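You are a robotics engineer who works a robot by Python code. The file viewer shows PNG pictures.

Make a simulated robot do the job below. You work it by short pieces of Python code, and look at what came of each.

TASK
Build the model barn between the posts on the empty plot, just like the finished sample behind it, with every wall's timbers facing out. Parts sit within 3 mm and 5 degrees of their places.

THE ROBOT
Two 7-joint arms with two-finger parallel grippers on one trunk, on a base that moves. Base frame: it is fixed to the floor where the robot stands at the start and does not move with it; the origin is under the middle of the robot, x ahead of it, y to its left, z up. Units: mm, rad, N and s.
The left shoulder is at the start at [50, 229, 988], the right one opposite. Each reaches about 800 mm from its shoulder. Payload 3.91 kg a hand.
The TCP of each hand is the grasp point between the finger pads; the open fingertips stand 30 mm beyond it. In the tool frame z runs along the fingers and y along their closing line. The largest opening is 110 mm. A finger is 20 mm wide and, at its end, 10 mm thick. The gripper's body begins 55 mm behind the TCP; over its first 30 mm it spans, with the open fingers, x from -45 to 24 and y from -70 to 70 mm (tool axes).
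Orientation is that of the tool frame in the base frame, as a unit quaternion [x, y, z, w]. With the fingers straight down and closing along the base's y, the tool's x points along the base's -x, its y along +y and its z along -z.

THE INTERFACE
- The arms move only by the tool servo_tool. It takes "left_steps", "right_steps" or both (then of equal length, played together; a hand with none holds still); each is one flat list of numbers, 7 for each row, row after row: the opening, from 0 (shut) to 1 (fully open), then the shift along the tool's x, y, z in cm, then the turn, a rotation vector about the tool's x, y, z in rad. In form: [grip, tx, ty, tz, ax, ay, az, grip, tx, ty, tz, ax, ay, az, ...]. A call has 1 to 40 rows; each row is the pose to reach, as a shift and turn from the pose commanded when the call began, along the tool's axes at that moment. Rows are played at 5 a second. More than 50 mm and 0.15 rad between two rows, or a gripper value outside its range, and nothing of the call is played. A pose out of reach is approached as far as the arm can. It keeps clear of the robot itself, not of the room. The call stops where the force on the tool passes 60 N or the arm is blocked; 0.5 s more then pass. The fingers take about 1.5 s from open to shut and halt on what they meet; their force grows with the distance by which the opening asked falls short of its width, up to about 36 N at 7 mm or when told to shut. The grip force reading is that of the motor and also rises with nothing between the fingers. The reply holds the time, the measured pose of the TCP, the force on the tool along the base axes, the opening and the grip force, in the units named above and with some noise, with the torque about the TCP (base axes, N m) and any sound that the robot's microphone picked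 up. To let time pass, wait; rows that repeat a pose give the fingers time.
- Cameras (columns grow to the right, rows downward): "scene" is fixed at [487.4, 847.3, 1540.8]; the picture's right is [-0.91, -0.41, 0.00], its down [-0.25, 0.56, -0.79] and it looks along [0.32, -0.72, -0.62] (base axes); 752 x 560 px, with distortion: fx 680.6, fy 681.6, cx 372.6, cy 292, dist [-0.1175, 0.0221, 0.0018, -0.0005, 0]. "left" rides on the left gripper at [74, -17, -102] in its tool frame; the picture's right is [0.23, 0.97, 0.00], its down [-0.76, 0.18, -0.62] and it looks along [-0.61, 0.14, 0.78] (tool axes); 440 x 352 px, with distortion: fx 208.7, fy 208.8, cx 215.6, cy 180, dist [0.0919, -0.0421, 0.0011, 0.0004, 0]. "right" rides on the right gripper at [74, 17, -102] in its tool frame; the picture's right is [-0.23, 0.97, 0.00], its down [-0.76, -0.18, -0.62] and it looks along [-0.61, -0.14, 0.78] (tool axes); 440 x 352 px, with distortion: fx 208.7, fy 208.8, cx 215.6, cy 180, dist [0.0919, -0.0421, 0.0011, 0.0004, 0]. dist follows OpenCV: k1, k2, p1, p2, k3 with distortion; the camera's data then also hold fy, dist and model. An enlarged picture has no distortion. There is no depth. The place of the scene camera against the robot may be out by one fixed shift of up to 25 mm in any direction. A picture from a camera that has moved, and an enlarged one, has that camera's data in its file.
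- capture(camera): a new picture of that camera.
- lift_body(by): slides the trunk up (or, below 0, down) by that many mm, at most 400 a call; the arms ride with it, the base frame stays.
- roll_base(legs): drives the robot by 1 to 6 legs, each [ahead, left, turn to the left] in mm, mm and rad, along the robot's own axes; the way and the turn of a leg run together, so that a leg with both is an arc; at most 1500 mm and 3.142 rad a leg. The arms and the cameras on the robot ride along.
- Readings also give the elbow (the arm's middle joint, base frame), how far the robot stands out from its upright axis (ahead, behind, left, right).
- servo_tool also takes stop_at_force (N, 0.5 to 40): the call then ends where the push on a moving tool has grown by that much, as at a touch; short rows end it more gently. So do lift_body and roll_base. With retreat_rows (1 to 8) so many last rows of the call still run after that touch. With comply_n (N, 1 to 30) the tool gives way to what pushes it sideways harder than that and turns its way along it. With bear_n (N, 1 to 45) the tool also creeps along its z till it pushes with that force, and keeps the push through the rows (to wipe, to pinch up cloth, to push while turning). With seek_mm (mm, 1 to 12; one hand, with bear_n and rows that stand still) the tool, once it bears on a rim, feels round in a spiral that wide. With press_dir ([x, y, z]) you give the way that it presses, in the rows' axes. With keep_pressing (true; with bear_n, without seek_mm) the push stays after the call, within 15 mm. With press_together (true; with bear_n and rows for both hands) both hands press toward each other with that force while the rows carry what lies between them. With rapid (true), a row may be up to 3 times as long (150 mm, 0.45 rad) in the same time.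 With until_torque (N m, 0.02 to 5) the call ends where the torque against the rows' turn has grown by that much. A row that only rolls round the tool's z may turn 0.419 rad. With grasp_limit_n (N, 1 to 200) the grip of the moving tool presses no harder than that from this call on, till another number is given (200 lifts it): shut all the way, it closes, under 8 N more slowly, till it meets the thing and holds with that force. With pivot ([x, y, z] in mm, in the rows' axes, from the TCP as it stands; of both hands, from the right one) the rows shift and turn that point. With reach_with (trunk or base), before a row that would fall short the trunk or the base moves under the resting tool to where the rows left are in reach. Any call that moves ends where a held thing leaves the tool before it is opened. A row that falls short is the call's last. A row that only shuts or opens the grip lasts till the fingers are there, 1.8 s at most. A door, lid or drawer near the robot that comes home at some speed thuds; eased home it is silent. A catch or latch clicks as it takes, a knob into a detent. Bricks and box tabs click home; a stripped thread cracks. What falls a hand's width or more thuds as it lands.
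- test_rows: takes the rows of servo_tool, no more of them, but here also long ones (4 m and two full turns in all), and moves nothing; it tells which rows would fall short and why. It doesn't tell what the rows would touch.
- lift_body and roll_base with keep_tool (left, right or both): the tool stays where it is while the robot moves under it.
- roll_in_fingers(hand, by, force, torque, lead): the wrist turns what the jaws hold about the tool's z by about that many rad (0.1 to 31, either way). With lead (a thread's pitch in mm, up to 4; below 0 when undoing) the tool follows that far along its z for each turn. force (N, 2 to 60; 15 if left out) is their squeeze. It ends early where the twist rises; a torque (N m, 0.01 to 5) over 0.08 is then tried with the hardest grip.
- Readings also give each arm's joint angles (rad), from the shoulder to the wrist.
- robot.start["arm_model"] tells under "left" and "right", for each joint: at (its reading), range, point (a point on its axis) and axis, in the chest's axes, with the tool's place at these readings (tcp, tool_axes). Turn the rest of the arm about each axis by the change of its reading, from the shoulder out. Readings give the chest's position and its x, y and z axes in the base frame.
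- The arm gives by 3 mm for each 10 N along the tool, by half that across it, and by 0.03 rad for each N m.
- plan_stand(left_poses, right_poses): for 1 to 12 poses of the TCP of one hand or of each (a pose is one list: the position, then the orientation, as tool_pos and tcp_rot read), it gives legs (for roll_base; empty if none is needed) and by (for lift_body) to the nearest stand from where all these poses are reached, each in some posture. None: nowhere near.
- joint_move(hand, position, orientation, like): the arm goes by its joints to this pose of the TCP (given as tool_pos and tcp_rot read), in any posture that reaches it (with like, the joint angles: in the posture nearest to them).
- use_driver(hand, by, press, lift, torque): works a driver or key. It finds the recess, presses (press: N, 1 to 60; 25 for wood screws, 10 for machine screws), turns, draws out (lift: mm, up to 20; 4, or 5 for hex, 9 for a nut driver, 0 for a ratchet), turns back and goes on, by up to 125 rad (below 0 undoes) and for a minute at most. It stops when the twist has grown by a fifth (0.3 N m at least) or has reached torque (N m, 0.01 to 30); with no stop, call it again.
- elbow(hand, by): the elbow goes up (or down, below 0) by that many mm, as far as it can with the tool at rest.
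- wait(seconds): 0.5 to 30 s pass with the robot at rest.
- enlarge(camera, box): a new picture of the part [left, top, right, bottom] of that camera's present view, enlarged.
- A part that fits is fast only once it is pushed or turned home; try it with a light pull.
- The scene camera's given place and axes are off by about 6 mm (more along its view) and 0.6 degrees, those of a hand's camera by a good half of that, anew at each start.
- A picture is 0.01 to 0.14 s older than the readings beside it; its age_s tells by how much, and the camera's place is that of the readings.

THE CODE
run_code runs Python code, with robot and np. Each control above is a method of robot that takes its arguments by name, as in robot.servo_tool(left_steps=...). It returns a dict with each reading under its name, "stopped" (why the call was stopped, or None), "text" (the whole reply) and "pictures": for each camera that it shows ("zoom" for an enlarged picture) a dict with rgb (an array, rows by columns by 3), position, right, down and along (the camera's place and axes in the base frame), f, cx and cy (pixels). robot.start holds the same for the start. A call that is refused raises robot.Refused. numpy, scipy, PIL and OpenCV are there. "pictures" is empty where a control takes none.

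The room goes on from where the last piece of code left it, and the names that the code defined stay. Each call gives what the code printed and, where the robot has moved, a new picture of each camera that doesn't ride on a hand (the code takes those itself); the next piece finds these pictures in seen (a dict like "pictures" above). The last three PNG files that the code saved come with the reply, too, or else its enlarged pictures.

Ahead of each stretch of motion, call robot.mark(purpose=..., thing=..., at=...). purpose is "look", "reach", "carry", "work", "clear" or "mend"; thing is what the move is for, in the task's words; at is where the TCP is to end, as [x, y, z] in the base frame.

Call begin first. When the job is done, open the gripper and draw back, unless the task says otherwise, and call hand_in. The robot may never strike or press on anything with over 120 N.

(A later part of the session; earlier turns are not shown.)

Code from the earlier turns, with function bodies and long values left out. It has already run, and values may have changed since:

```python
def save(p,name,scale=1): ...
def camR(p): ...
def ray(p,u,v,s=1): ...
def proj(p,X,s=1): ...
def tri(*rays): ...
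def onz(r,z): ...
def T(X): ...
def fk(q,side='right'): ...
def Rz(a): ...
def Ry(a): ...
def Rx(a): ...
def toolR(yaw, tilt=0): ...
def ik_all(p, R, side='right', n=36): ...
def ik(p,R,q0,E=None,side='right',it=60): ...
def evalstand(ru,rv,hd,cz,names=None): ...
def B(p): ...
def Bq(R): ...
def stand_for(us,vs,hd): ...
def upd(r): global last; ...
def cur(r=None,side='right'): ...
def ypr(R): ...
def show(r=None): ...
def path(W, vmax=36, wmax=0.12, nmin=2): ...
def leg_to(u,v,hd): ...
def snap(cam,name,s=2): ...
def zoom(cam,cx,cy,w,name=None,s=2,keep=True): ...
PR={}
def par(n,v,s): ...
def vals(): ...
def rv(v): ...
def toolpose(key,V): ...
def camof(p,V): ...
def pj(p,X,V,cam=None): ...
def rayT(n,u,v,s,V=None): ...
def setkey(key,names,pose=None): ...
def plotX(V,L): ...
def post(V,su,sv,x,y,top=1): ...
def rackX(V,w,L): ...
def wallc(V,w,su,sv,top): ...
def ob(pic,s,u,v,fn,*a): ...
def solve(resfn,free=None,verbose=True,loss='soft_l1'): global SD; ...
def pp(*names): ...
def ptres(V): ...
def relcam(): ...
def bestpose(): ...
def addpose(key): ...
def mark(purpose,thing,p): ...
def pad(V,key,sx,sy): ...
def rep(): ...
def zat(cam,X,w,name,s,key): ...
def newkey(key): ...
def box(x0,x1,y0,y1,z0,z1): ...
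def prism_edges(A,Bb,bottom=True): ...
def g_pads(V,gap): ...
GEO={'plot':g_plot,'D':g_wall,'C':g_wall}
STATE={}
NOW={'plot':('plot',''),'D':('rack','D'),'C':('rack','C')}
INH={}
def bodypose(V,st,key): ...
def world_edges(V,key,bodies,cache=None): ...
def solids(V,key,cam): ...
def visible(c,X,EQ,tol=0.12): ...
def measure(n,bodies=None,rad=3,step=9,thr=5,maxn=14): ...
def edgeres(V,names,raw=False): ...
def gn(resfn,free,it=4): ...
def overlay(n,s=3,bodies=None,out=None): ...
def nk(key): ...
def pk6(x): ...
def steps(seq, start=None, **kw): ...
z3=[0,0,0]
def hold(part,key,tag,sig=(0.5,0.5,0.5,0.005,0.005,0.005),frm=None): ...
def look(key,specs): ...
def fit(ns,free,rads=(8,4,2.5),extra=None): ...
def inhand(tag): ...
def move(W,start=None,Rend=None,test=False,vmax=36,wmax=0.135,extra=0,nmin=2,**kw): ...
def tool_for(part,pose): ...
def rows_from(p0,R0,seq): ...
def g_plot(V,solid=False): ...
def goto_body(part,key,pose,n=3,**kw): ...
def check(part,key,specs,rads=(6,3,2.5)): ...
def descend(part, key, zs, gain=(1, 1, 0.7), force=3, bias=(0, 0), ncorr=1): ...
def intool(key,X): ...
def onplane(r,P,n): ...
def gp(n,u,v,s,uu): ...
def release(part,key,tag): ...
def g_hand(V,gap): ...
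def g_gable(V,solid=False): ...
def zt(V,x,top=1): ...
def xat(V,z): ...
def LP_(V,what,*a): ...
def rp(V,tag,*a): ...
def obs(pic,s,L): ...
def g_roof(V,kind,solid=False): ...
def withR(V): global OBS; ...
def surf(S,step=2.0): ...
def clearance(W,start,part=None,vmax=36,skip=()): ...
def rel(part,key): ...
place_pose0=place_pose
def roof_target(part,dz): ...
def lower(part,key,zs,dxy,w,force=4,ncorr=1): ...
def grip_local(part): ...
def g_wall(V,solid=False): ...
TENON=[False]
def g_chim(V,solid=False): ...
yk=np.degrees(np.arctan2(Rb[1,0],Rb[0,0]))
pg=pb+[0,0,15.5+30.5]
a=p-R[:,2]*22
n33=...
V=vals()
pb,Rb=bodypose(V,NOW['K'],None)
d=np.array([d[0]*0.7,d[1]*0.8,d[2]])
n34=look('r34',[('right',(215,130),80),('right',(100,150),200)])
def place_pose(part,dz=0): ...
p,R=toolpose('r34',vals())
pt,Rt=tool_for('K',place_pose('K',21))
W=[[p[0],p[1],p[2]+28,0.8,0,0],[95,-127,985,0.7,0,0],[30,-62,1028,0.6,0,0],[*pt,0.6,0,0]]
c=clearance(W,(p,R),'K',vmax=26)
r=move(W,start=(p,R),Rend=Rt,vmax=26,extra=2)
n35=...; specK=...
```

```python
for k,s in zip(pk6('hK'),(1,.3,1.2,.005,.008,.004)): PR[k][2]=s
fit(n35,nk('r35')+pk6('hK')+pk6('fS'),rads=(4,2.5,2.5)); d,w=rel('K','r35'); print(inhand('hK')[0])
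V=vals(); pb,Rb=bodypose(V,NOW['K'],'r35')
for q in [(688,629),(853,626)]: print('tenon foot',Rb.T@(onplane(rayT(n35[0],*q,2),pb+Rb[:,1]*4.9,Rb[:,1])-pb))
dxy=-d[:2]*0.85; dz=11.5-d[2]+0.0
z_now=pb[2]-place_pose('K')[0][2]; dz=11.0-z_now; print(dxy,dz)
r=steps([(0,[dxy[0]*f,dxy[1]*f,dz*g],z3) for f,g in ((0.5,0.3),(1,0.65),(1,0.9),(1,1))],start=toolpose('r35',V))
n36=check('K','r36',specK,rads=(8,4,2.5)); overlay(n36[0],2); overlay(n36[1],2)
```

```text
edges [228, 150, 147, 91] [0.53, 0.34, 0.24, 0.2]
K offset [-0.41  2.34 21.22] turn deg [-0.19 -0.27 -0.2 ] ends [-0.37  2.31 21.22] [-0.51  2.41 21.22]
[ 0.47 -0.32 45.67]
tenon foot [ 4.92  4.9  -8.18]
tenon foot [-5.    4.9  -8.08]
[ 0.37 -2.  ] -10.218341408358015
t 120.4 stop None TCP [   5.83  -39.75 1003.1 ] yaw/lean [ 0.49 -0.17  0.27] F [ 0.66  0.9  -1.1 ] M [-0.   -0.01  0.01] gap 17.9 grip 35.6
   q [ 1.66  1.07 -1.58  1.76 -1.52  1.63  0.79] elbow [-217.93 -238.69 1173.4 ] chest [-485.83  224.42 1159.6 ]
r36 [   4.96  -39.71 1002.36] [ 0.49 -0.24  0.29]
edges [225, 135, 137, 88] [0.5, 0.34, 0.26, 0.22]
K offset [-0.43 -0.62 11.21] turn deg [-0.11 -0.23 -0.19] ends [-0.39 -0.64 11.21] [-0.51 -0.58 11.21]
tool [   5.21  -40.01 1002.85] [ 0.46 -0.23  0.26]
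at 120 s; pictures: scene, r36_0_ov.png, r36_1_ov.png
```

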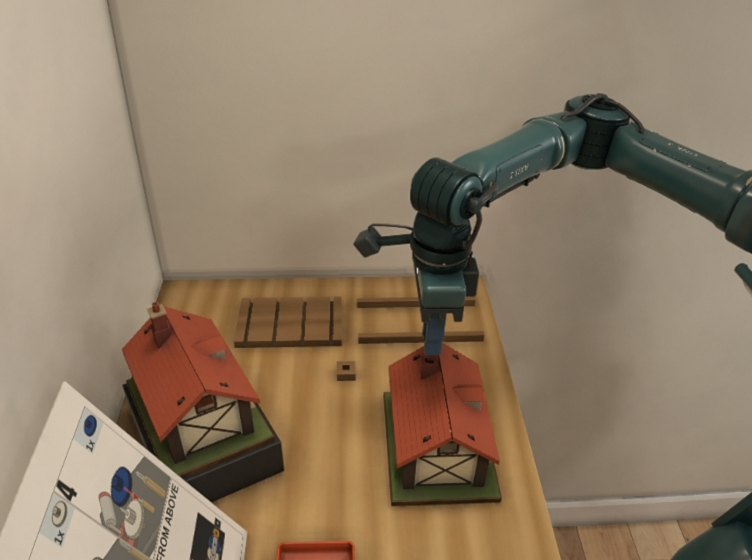

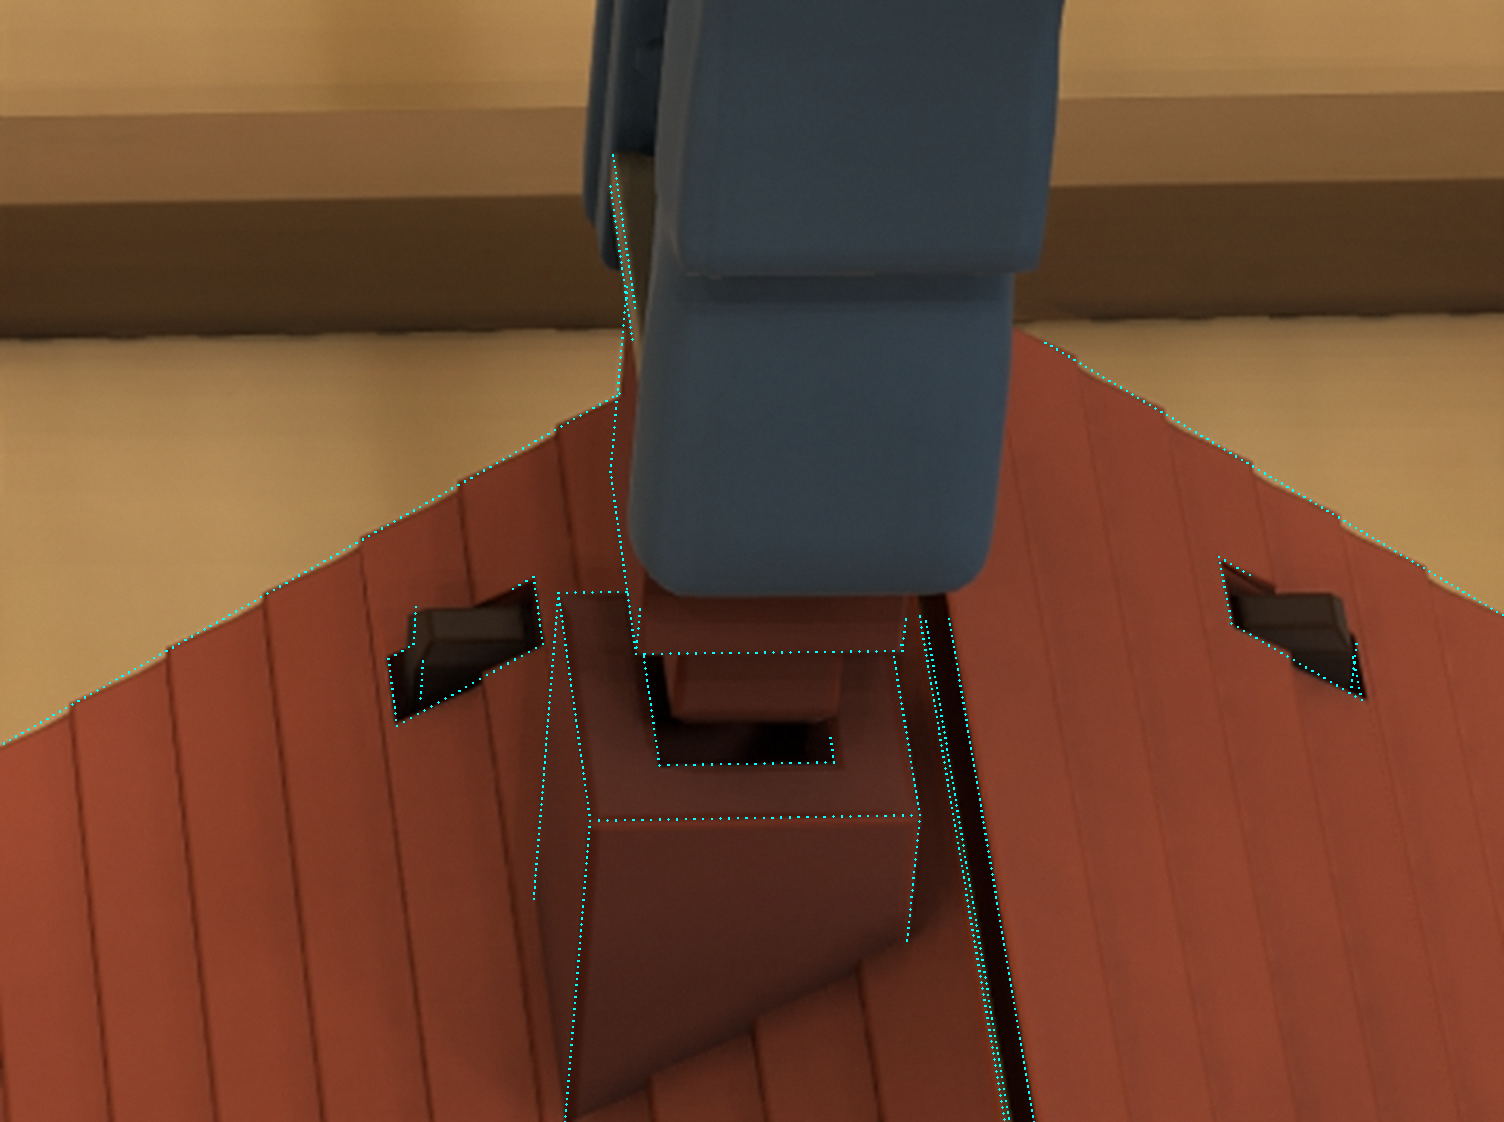

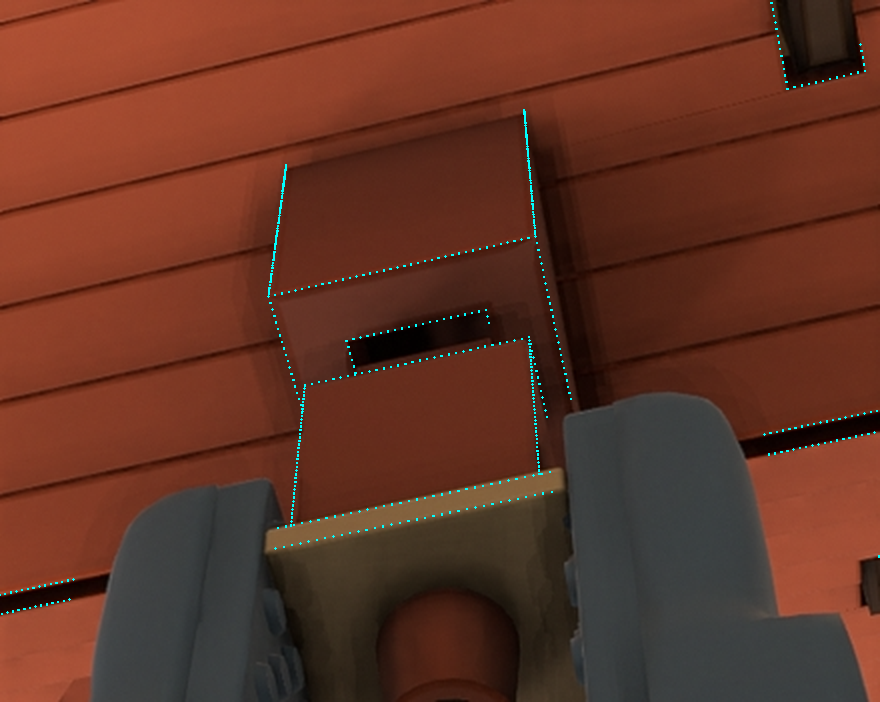

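```python
zs=[10.4,9.5,8.6,7.7,6.8,5.8,4.6,3.3,2.1,1.0,0.1,-0.7,-1.4,-2.0]
r=steps([(0,[0.35,0.55,z-11.2],z3) for z in zs],start=toolpose('r36',vals()),stop_at_force=4)
n37=check('K','r37',specK,rads=(6,3,2.5)); overlay(n37[0],2); overlay(n37[1],2)
```

```text
t 123.8 stop stopped in row 14 (right hand): the force on the tool changed by as much as was asked; the commanded pose now lies on the row's line, as far along as the tool got TCP [  5.96 -40.15 992.4 ] yaw/lean [ 0.6  -0.26  0.41] F [ 0.14 -0.18  0.7 ] M [-0.    0.01  0.  ] gap 17.9 grip 36.6
   q [ 1.64  1.06 -1.58  1.76 -1.54  1.61  0.79] elbow [-218.55 -239.28 1167.3 ] chest [-485.92  224.46 1159.5 ]
   ! stopped in row 14 (right hand): the force on the tool changed by as much as was asked; the commanded pose now lies on the row's line, as far along as the tool got
r37 [  5.41 -40.15 993.04] [ 0.5  -0.24  0.4 ]
edges [207, 123, 129, 81] [0.71, 0.4, 0.27, 0.26]
K offset [0.22 0.03 0.54] turn deg [-0.19 -0.15 -0.22] ends [ 0.24 -0.01  0.54] [0.17 0.09 0.54]
tool [  5.91 -39.3  992.18] [ 0.43 -0.15  0.34]
at 124 s; pictures: scene, r37_0_ov.png, r37_1_ov.png
```

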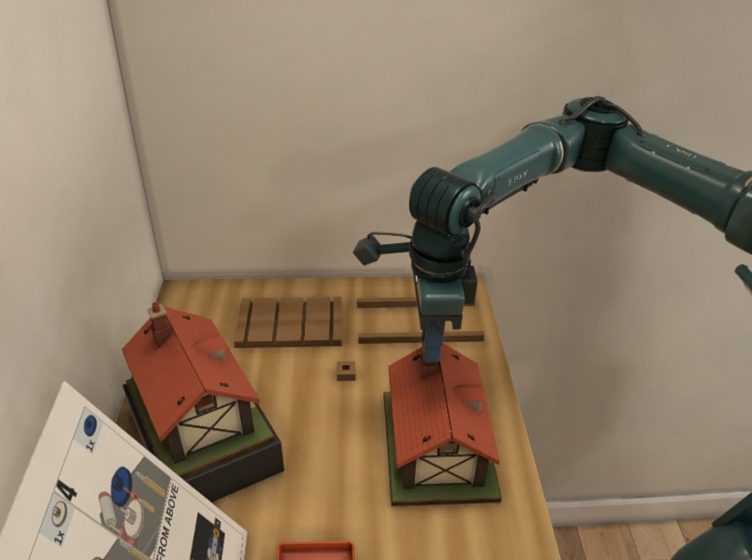

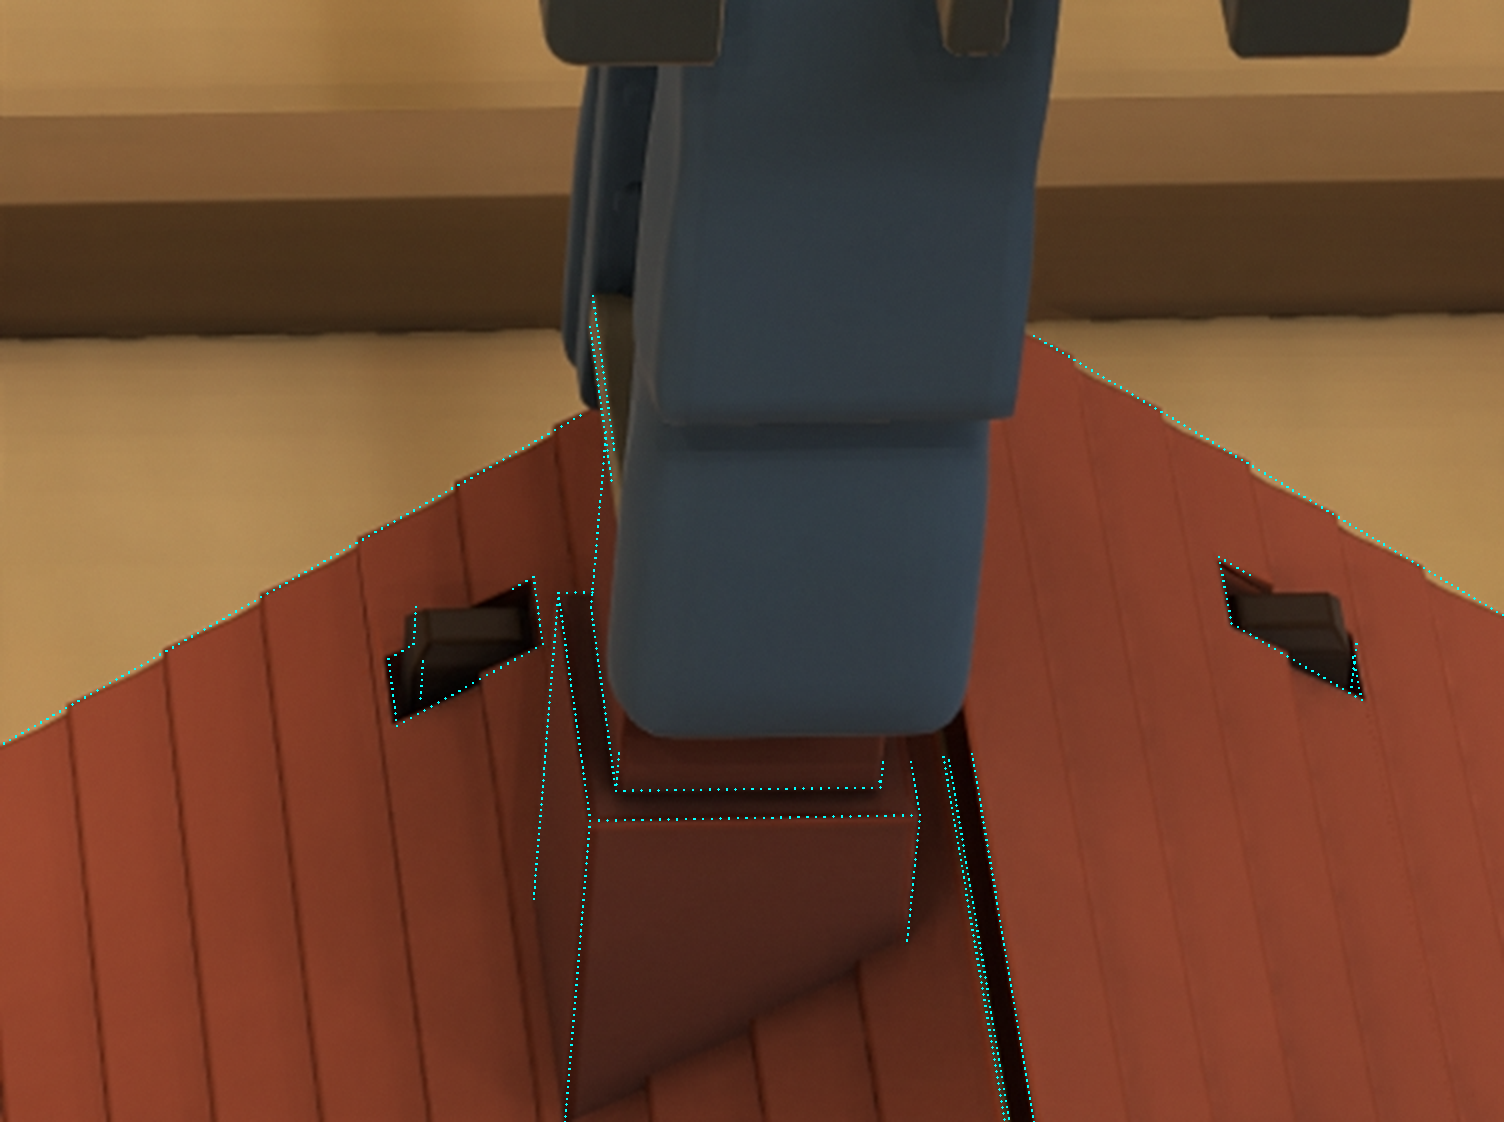

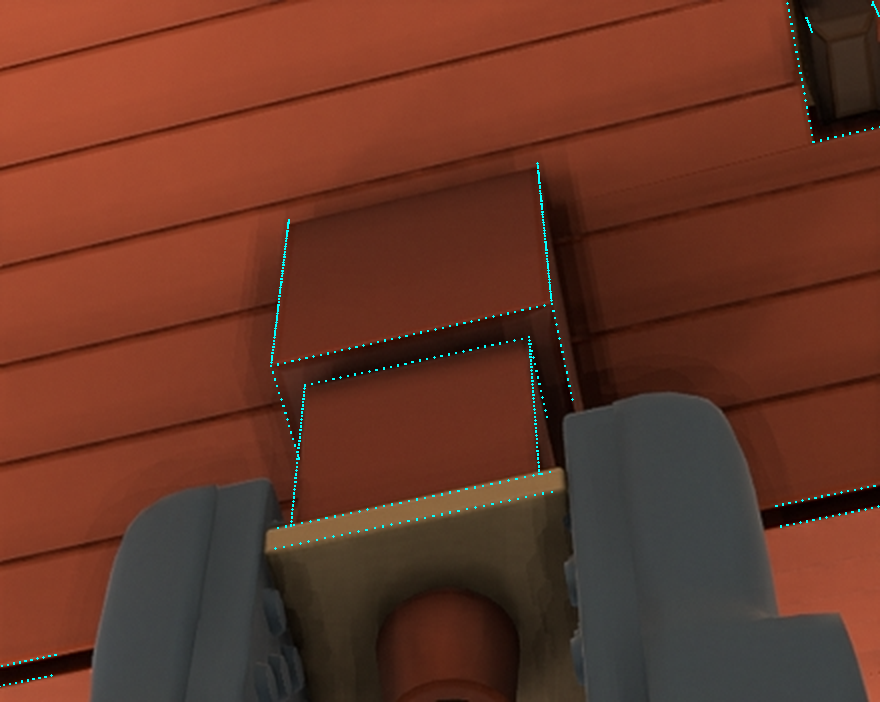

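```python
p,R=toolpose('r37',vals())
mark('clear','chimney',[-40,-140,1110])
r=steps([(36,z3,z3)]); release('K','r37','fK')
r=move([[p[0],p[1],1032,0.5,0,45],[-15,-85,1090,0.5,0,85],[-40,-140,1110,0.5,0,110]],start=(p,R),vmax=30,extra=2)
newkey('r38'); STATE['r38']=dict(NOW)
nF=look('r38',[('scene',[-8,60,895],124),('scene',[-8,-40,945],124),('right',(110,50),170)])
fit(nF,nk('r38')+pk6('fS')+pk6('fM')+pk6('fK')+pk6('fA'),rads=(6,3,2.5))
for t in 'CDBAMSK': rel(t,'r38')
zat('scene',[-8,0,905],250,'fin',2,'r38'); zoom('scene',205,400,280,'finS',2); snap('right','finR',3);
```

```text
t 124.3 stop None TCP [  5.96 -40.15 992.3 ] yaw/lean [ 0.6  -0.26  0.41] F [ 0.36  0.27 -0.8 ] M [0.05 0.01 0.  ] gap 36.0 grip 0.0
   q [ 1.64  1.06 -1.58  1.76 -1.54  1.61  0.79] elbow [-218.55 -239.28 1167.3 ] chest [-485.83  224.42 1159.6 ]
11 rows: every row is in reach
t 126.6 stop None TCP [ -39.97 -140.02 1110.6 ] yaw/lean [ 0.6  -0.56  0.13] F [0.67 0.45 0.  ] M [ 0.04 -0.02 -0.04] gap 108.4 grip 0.0
   q [ 1.83  1.3  -1.43  1.75 -1.43  1.94  0.58] elbow [-283.65 -277.62 1188.7 ] chest [-485.79  224.51 1159.6 ]
r38 [ -40.23 -140.7  1110.37] [ 0.58 -0.57  0.11]
edges [289, 297, 260] [0.33, 0.43, 0.25]
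C offset [ 0.33 -0.05 -0.07] turn deg [-0.   -0.5  -0.06] ends [ 0.39 -0.05 -0.07] [ 0.26 -0.05 -0.07]
D offset [-0.17 -0.32  0.49] turn deg [ 0.01  0.25 -0.03] ends [-0.21 -0.32  0.48] [-0.13 -0.32  0.51]
B offset [-0.39  0.3   0.43] turn deg [0.12 0.01 0.  ] ends [-0.39  0.3   0.44] [-0.39  0.3   0.43]
A offset [-0.07 -0.    0.04] turn deg [ 0.01 -0.04 -0.05] ends [-0.07 -0.04  0.07] [-0.07  0.03  0.01]
M offset [-0.14  0.19  0.11] turn deg [-0.06  0.3   0.01] ends [-0.24  0.16  0.32] [-0.25  0.16  0.17]
S offset [0.66 0.59 0.12] turn deg [-0.04 -0.28  0.07] ends [0.68 0.61 0.2 ] [0.85 0.61 0.29]
K offset [ 0.22 -0.04 -0.06] turn deg [-0.38  0.22 -0.45] ends [ 0.18 -0.1  -0.06] [ 0.3   0.1  -0.06]
at 127 s; pictures: scene, fin.png, finS.png, finR.png
```

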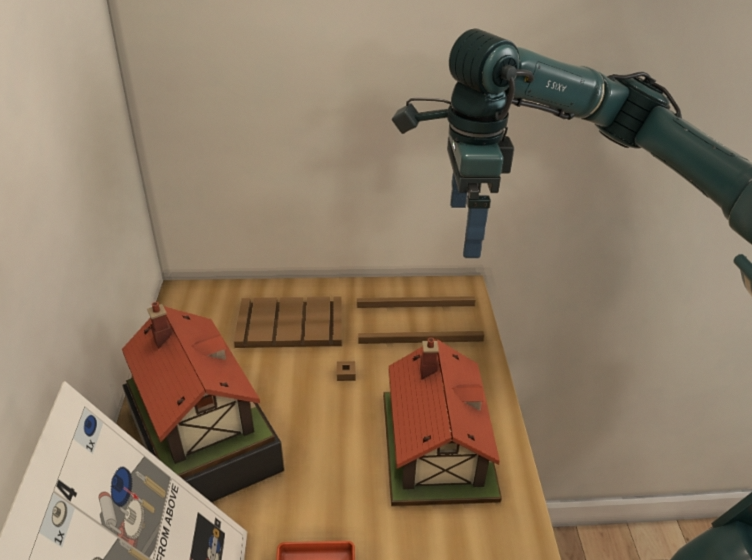

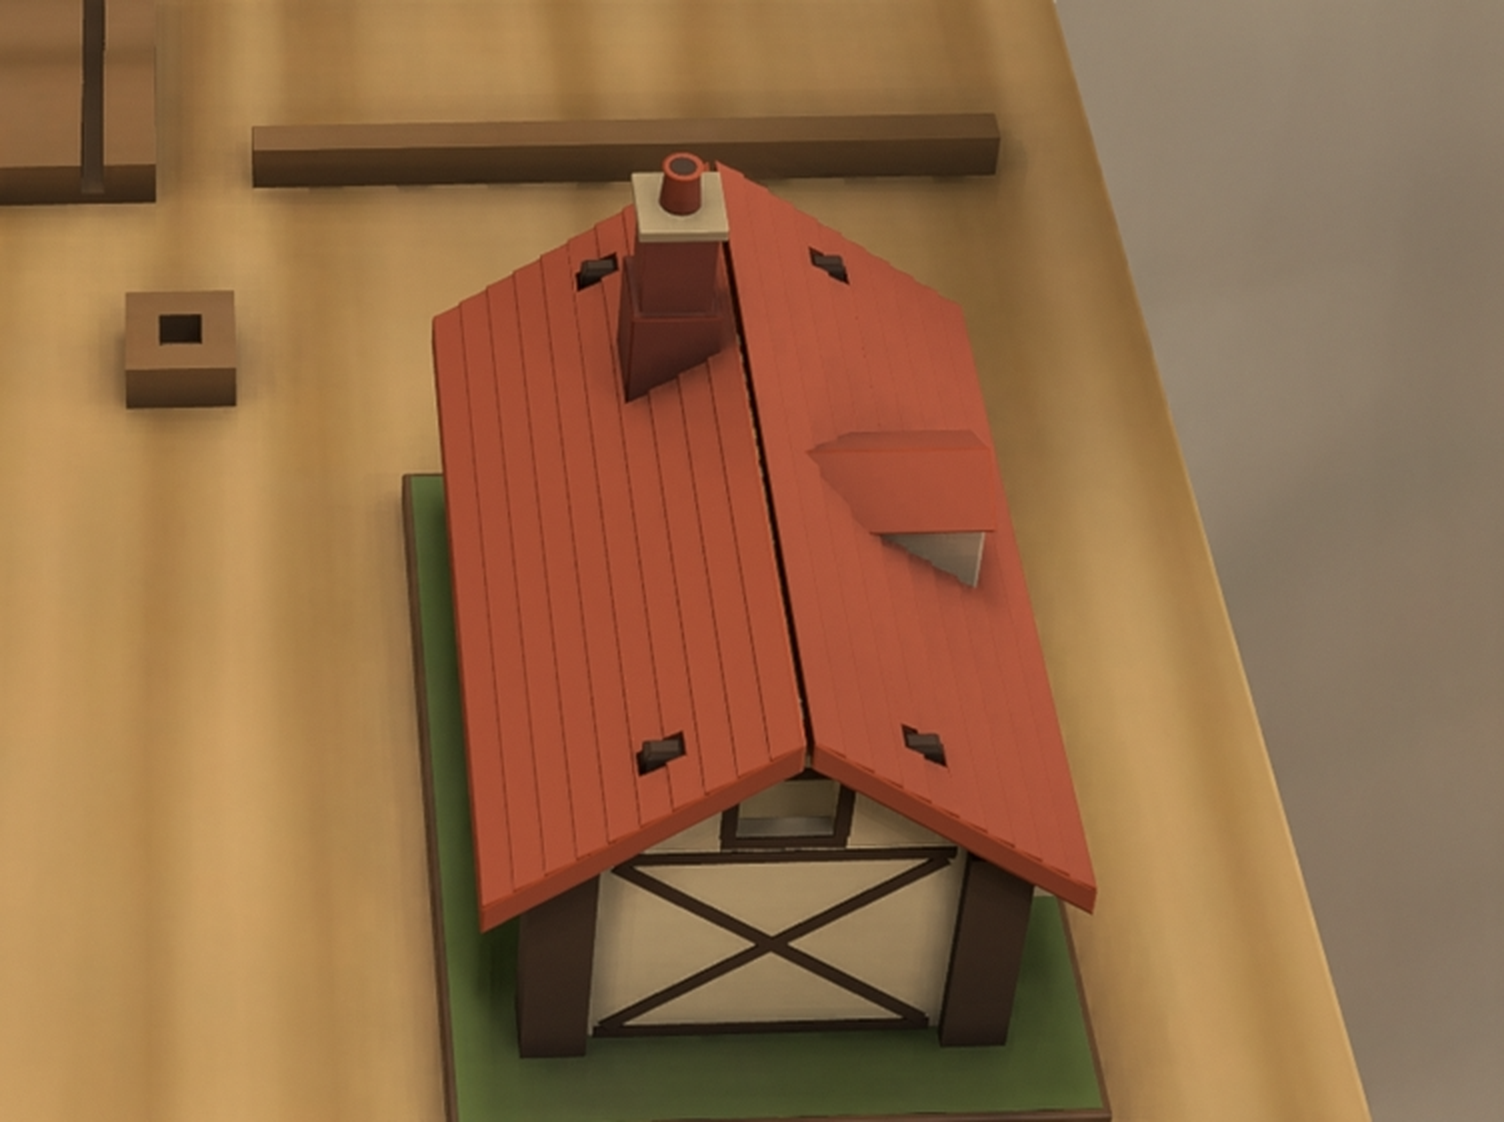

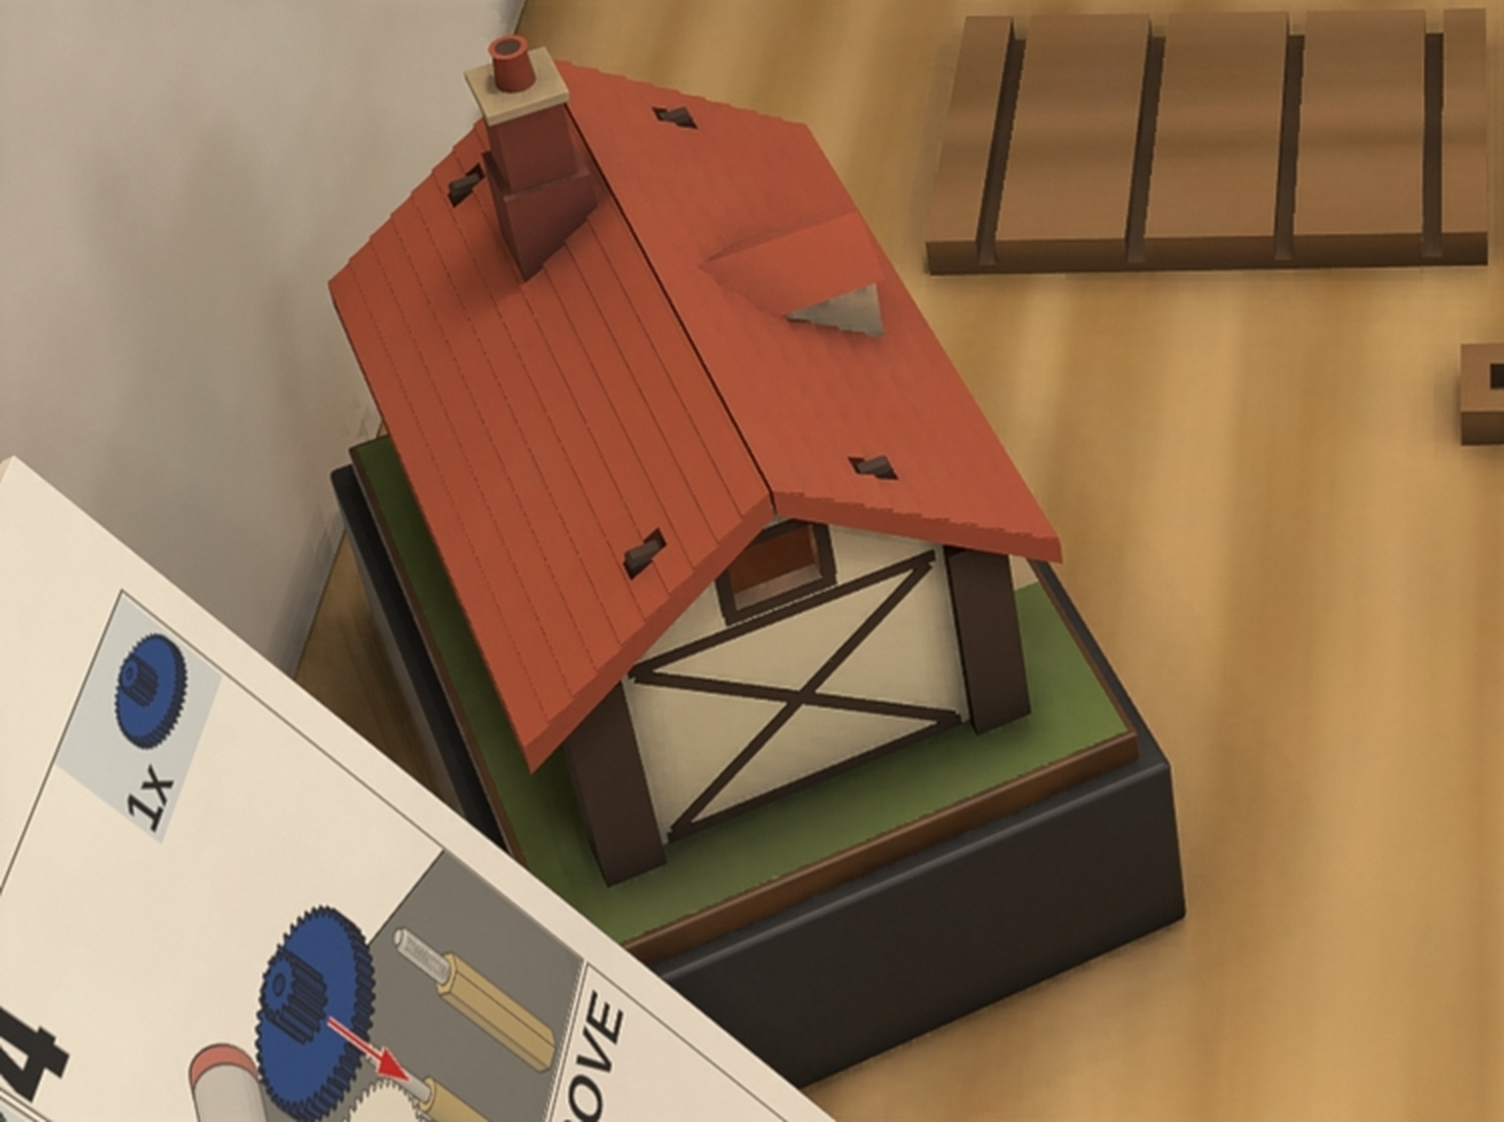

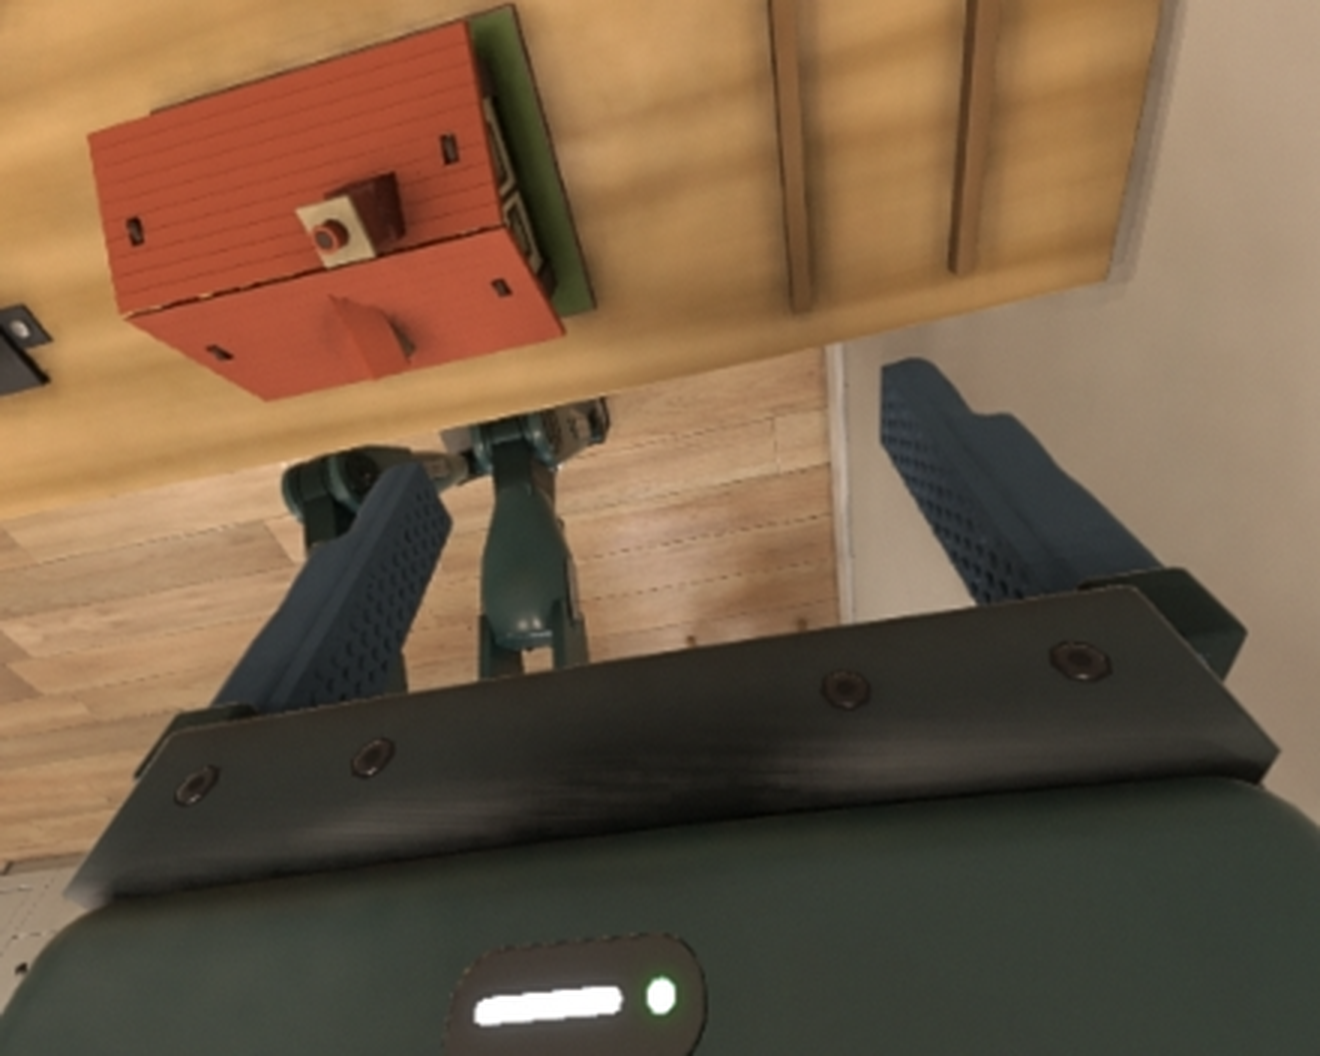

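Request:
hand_in()

```text
Handed in.
```

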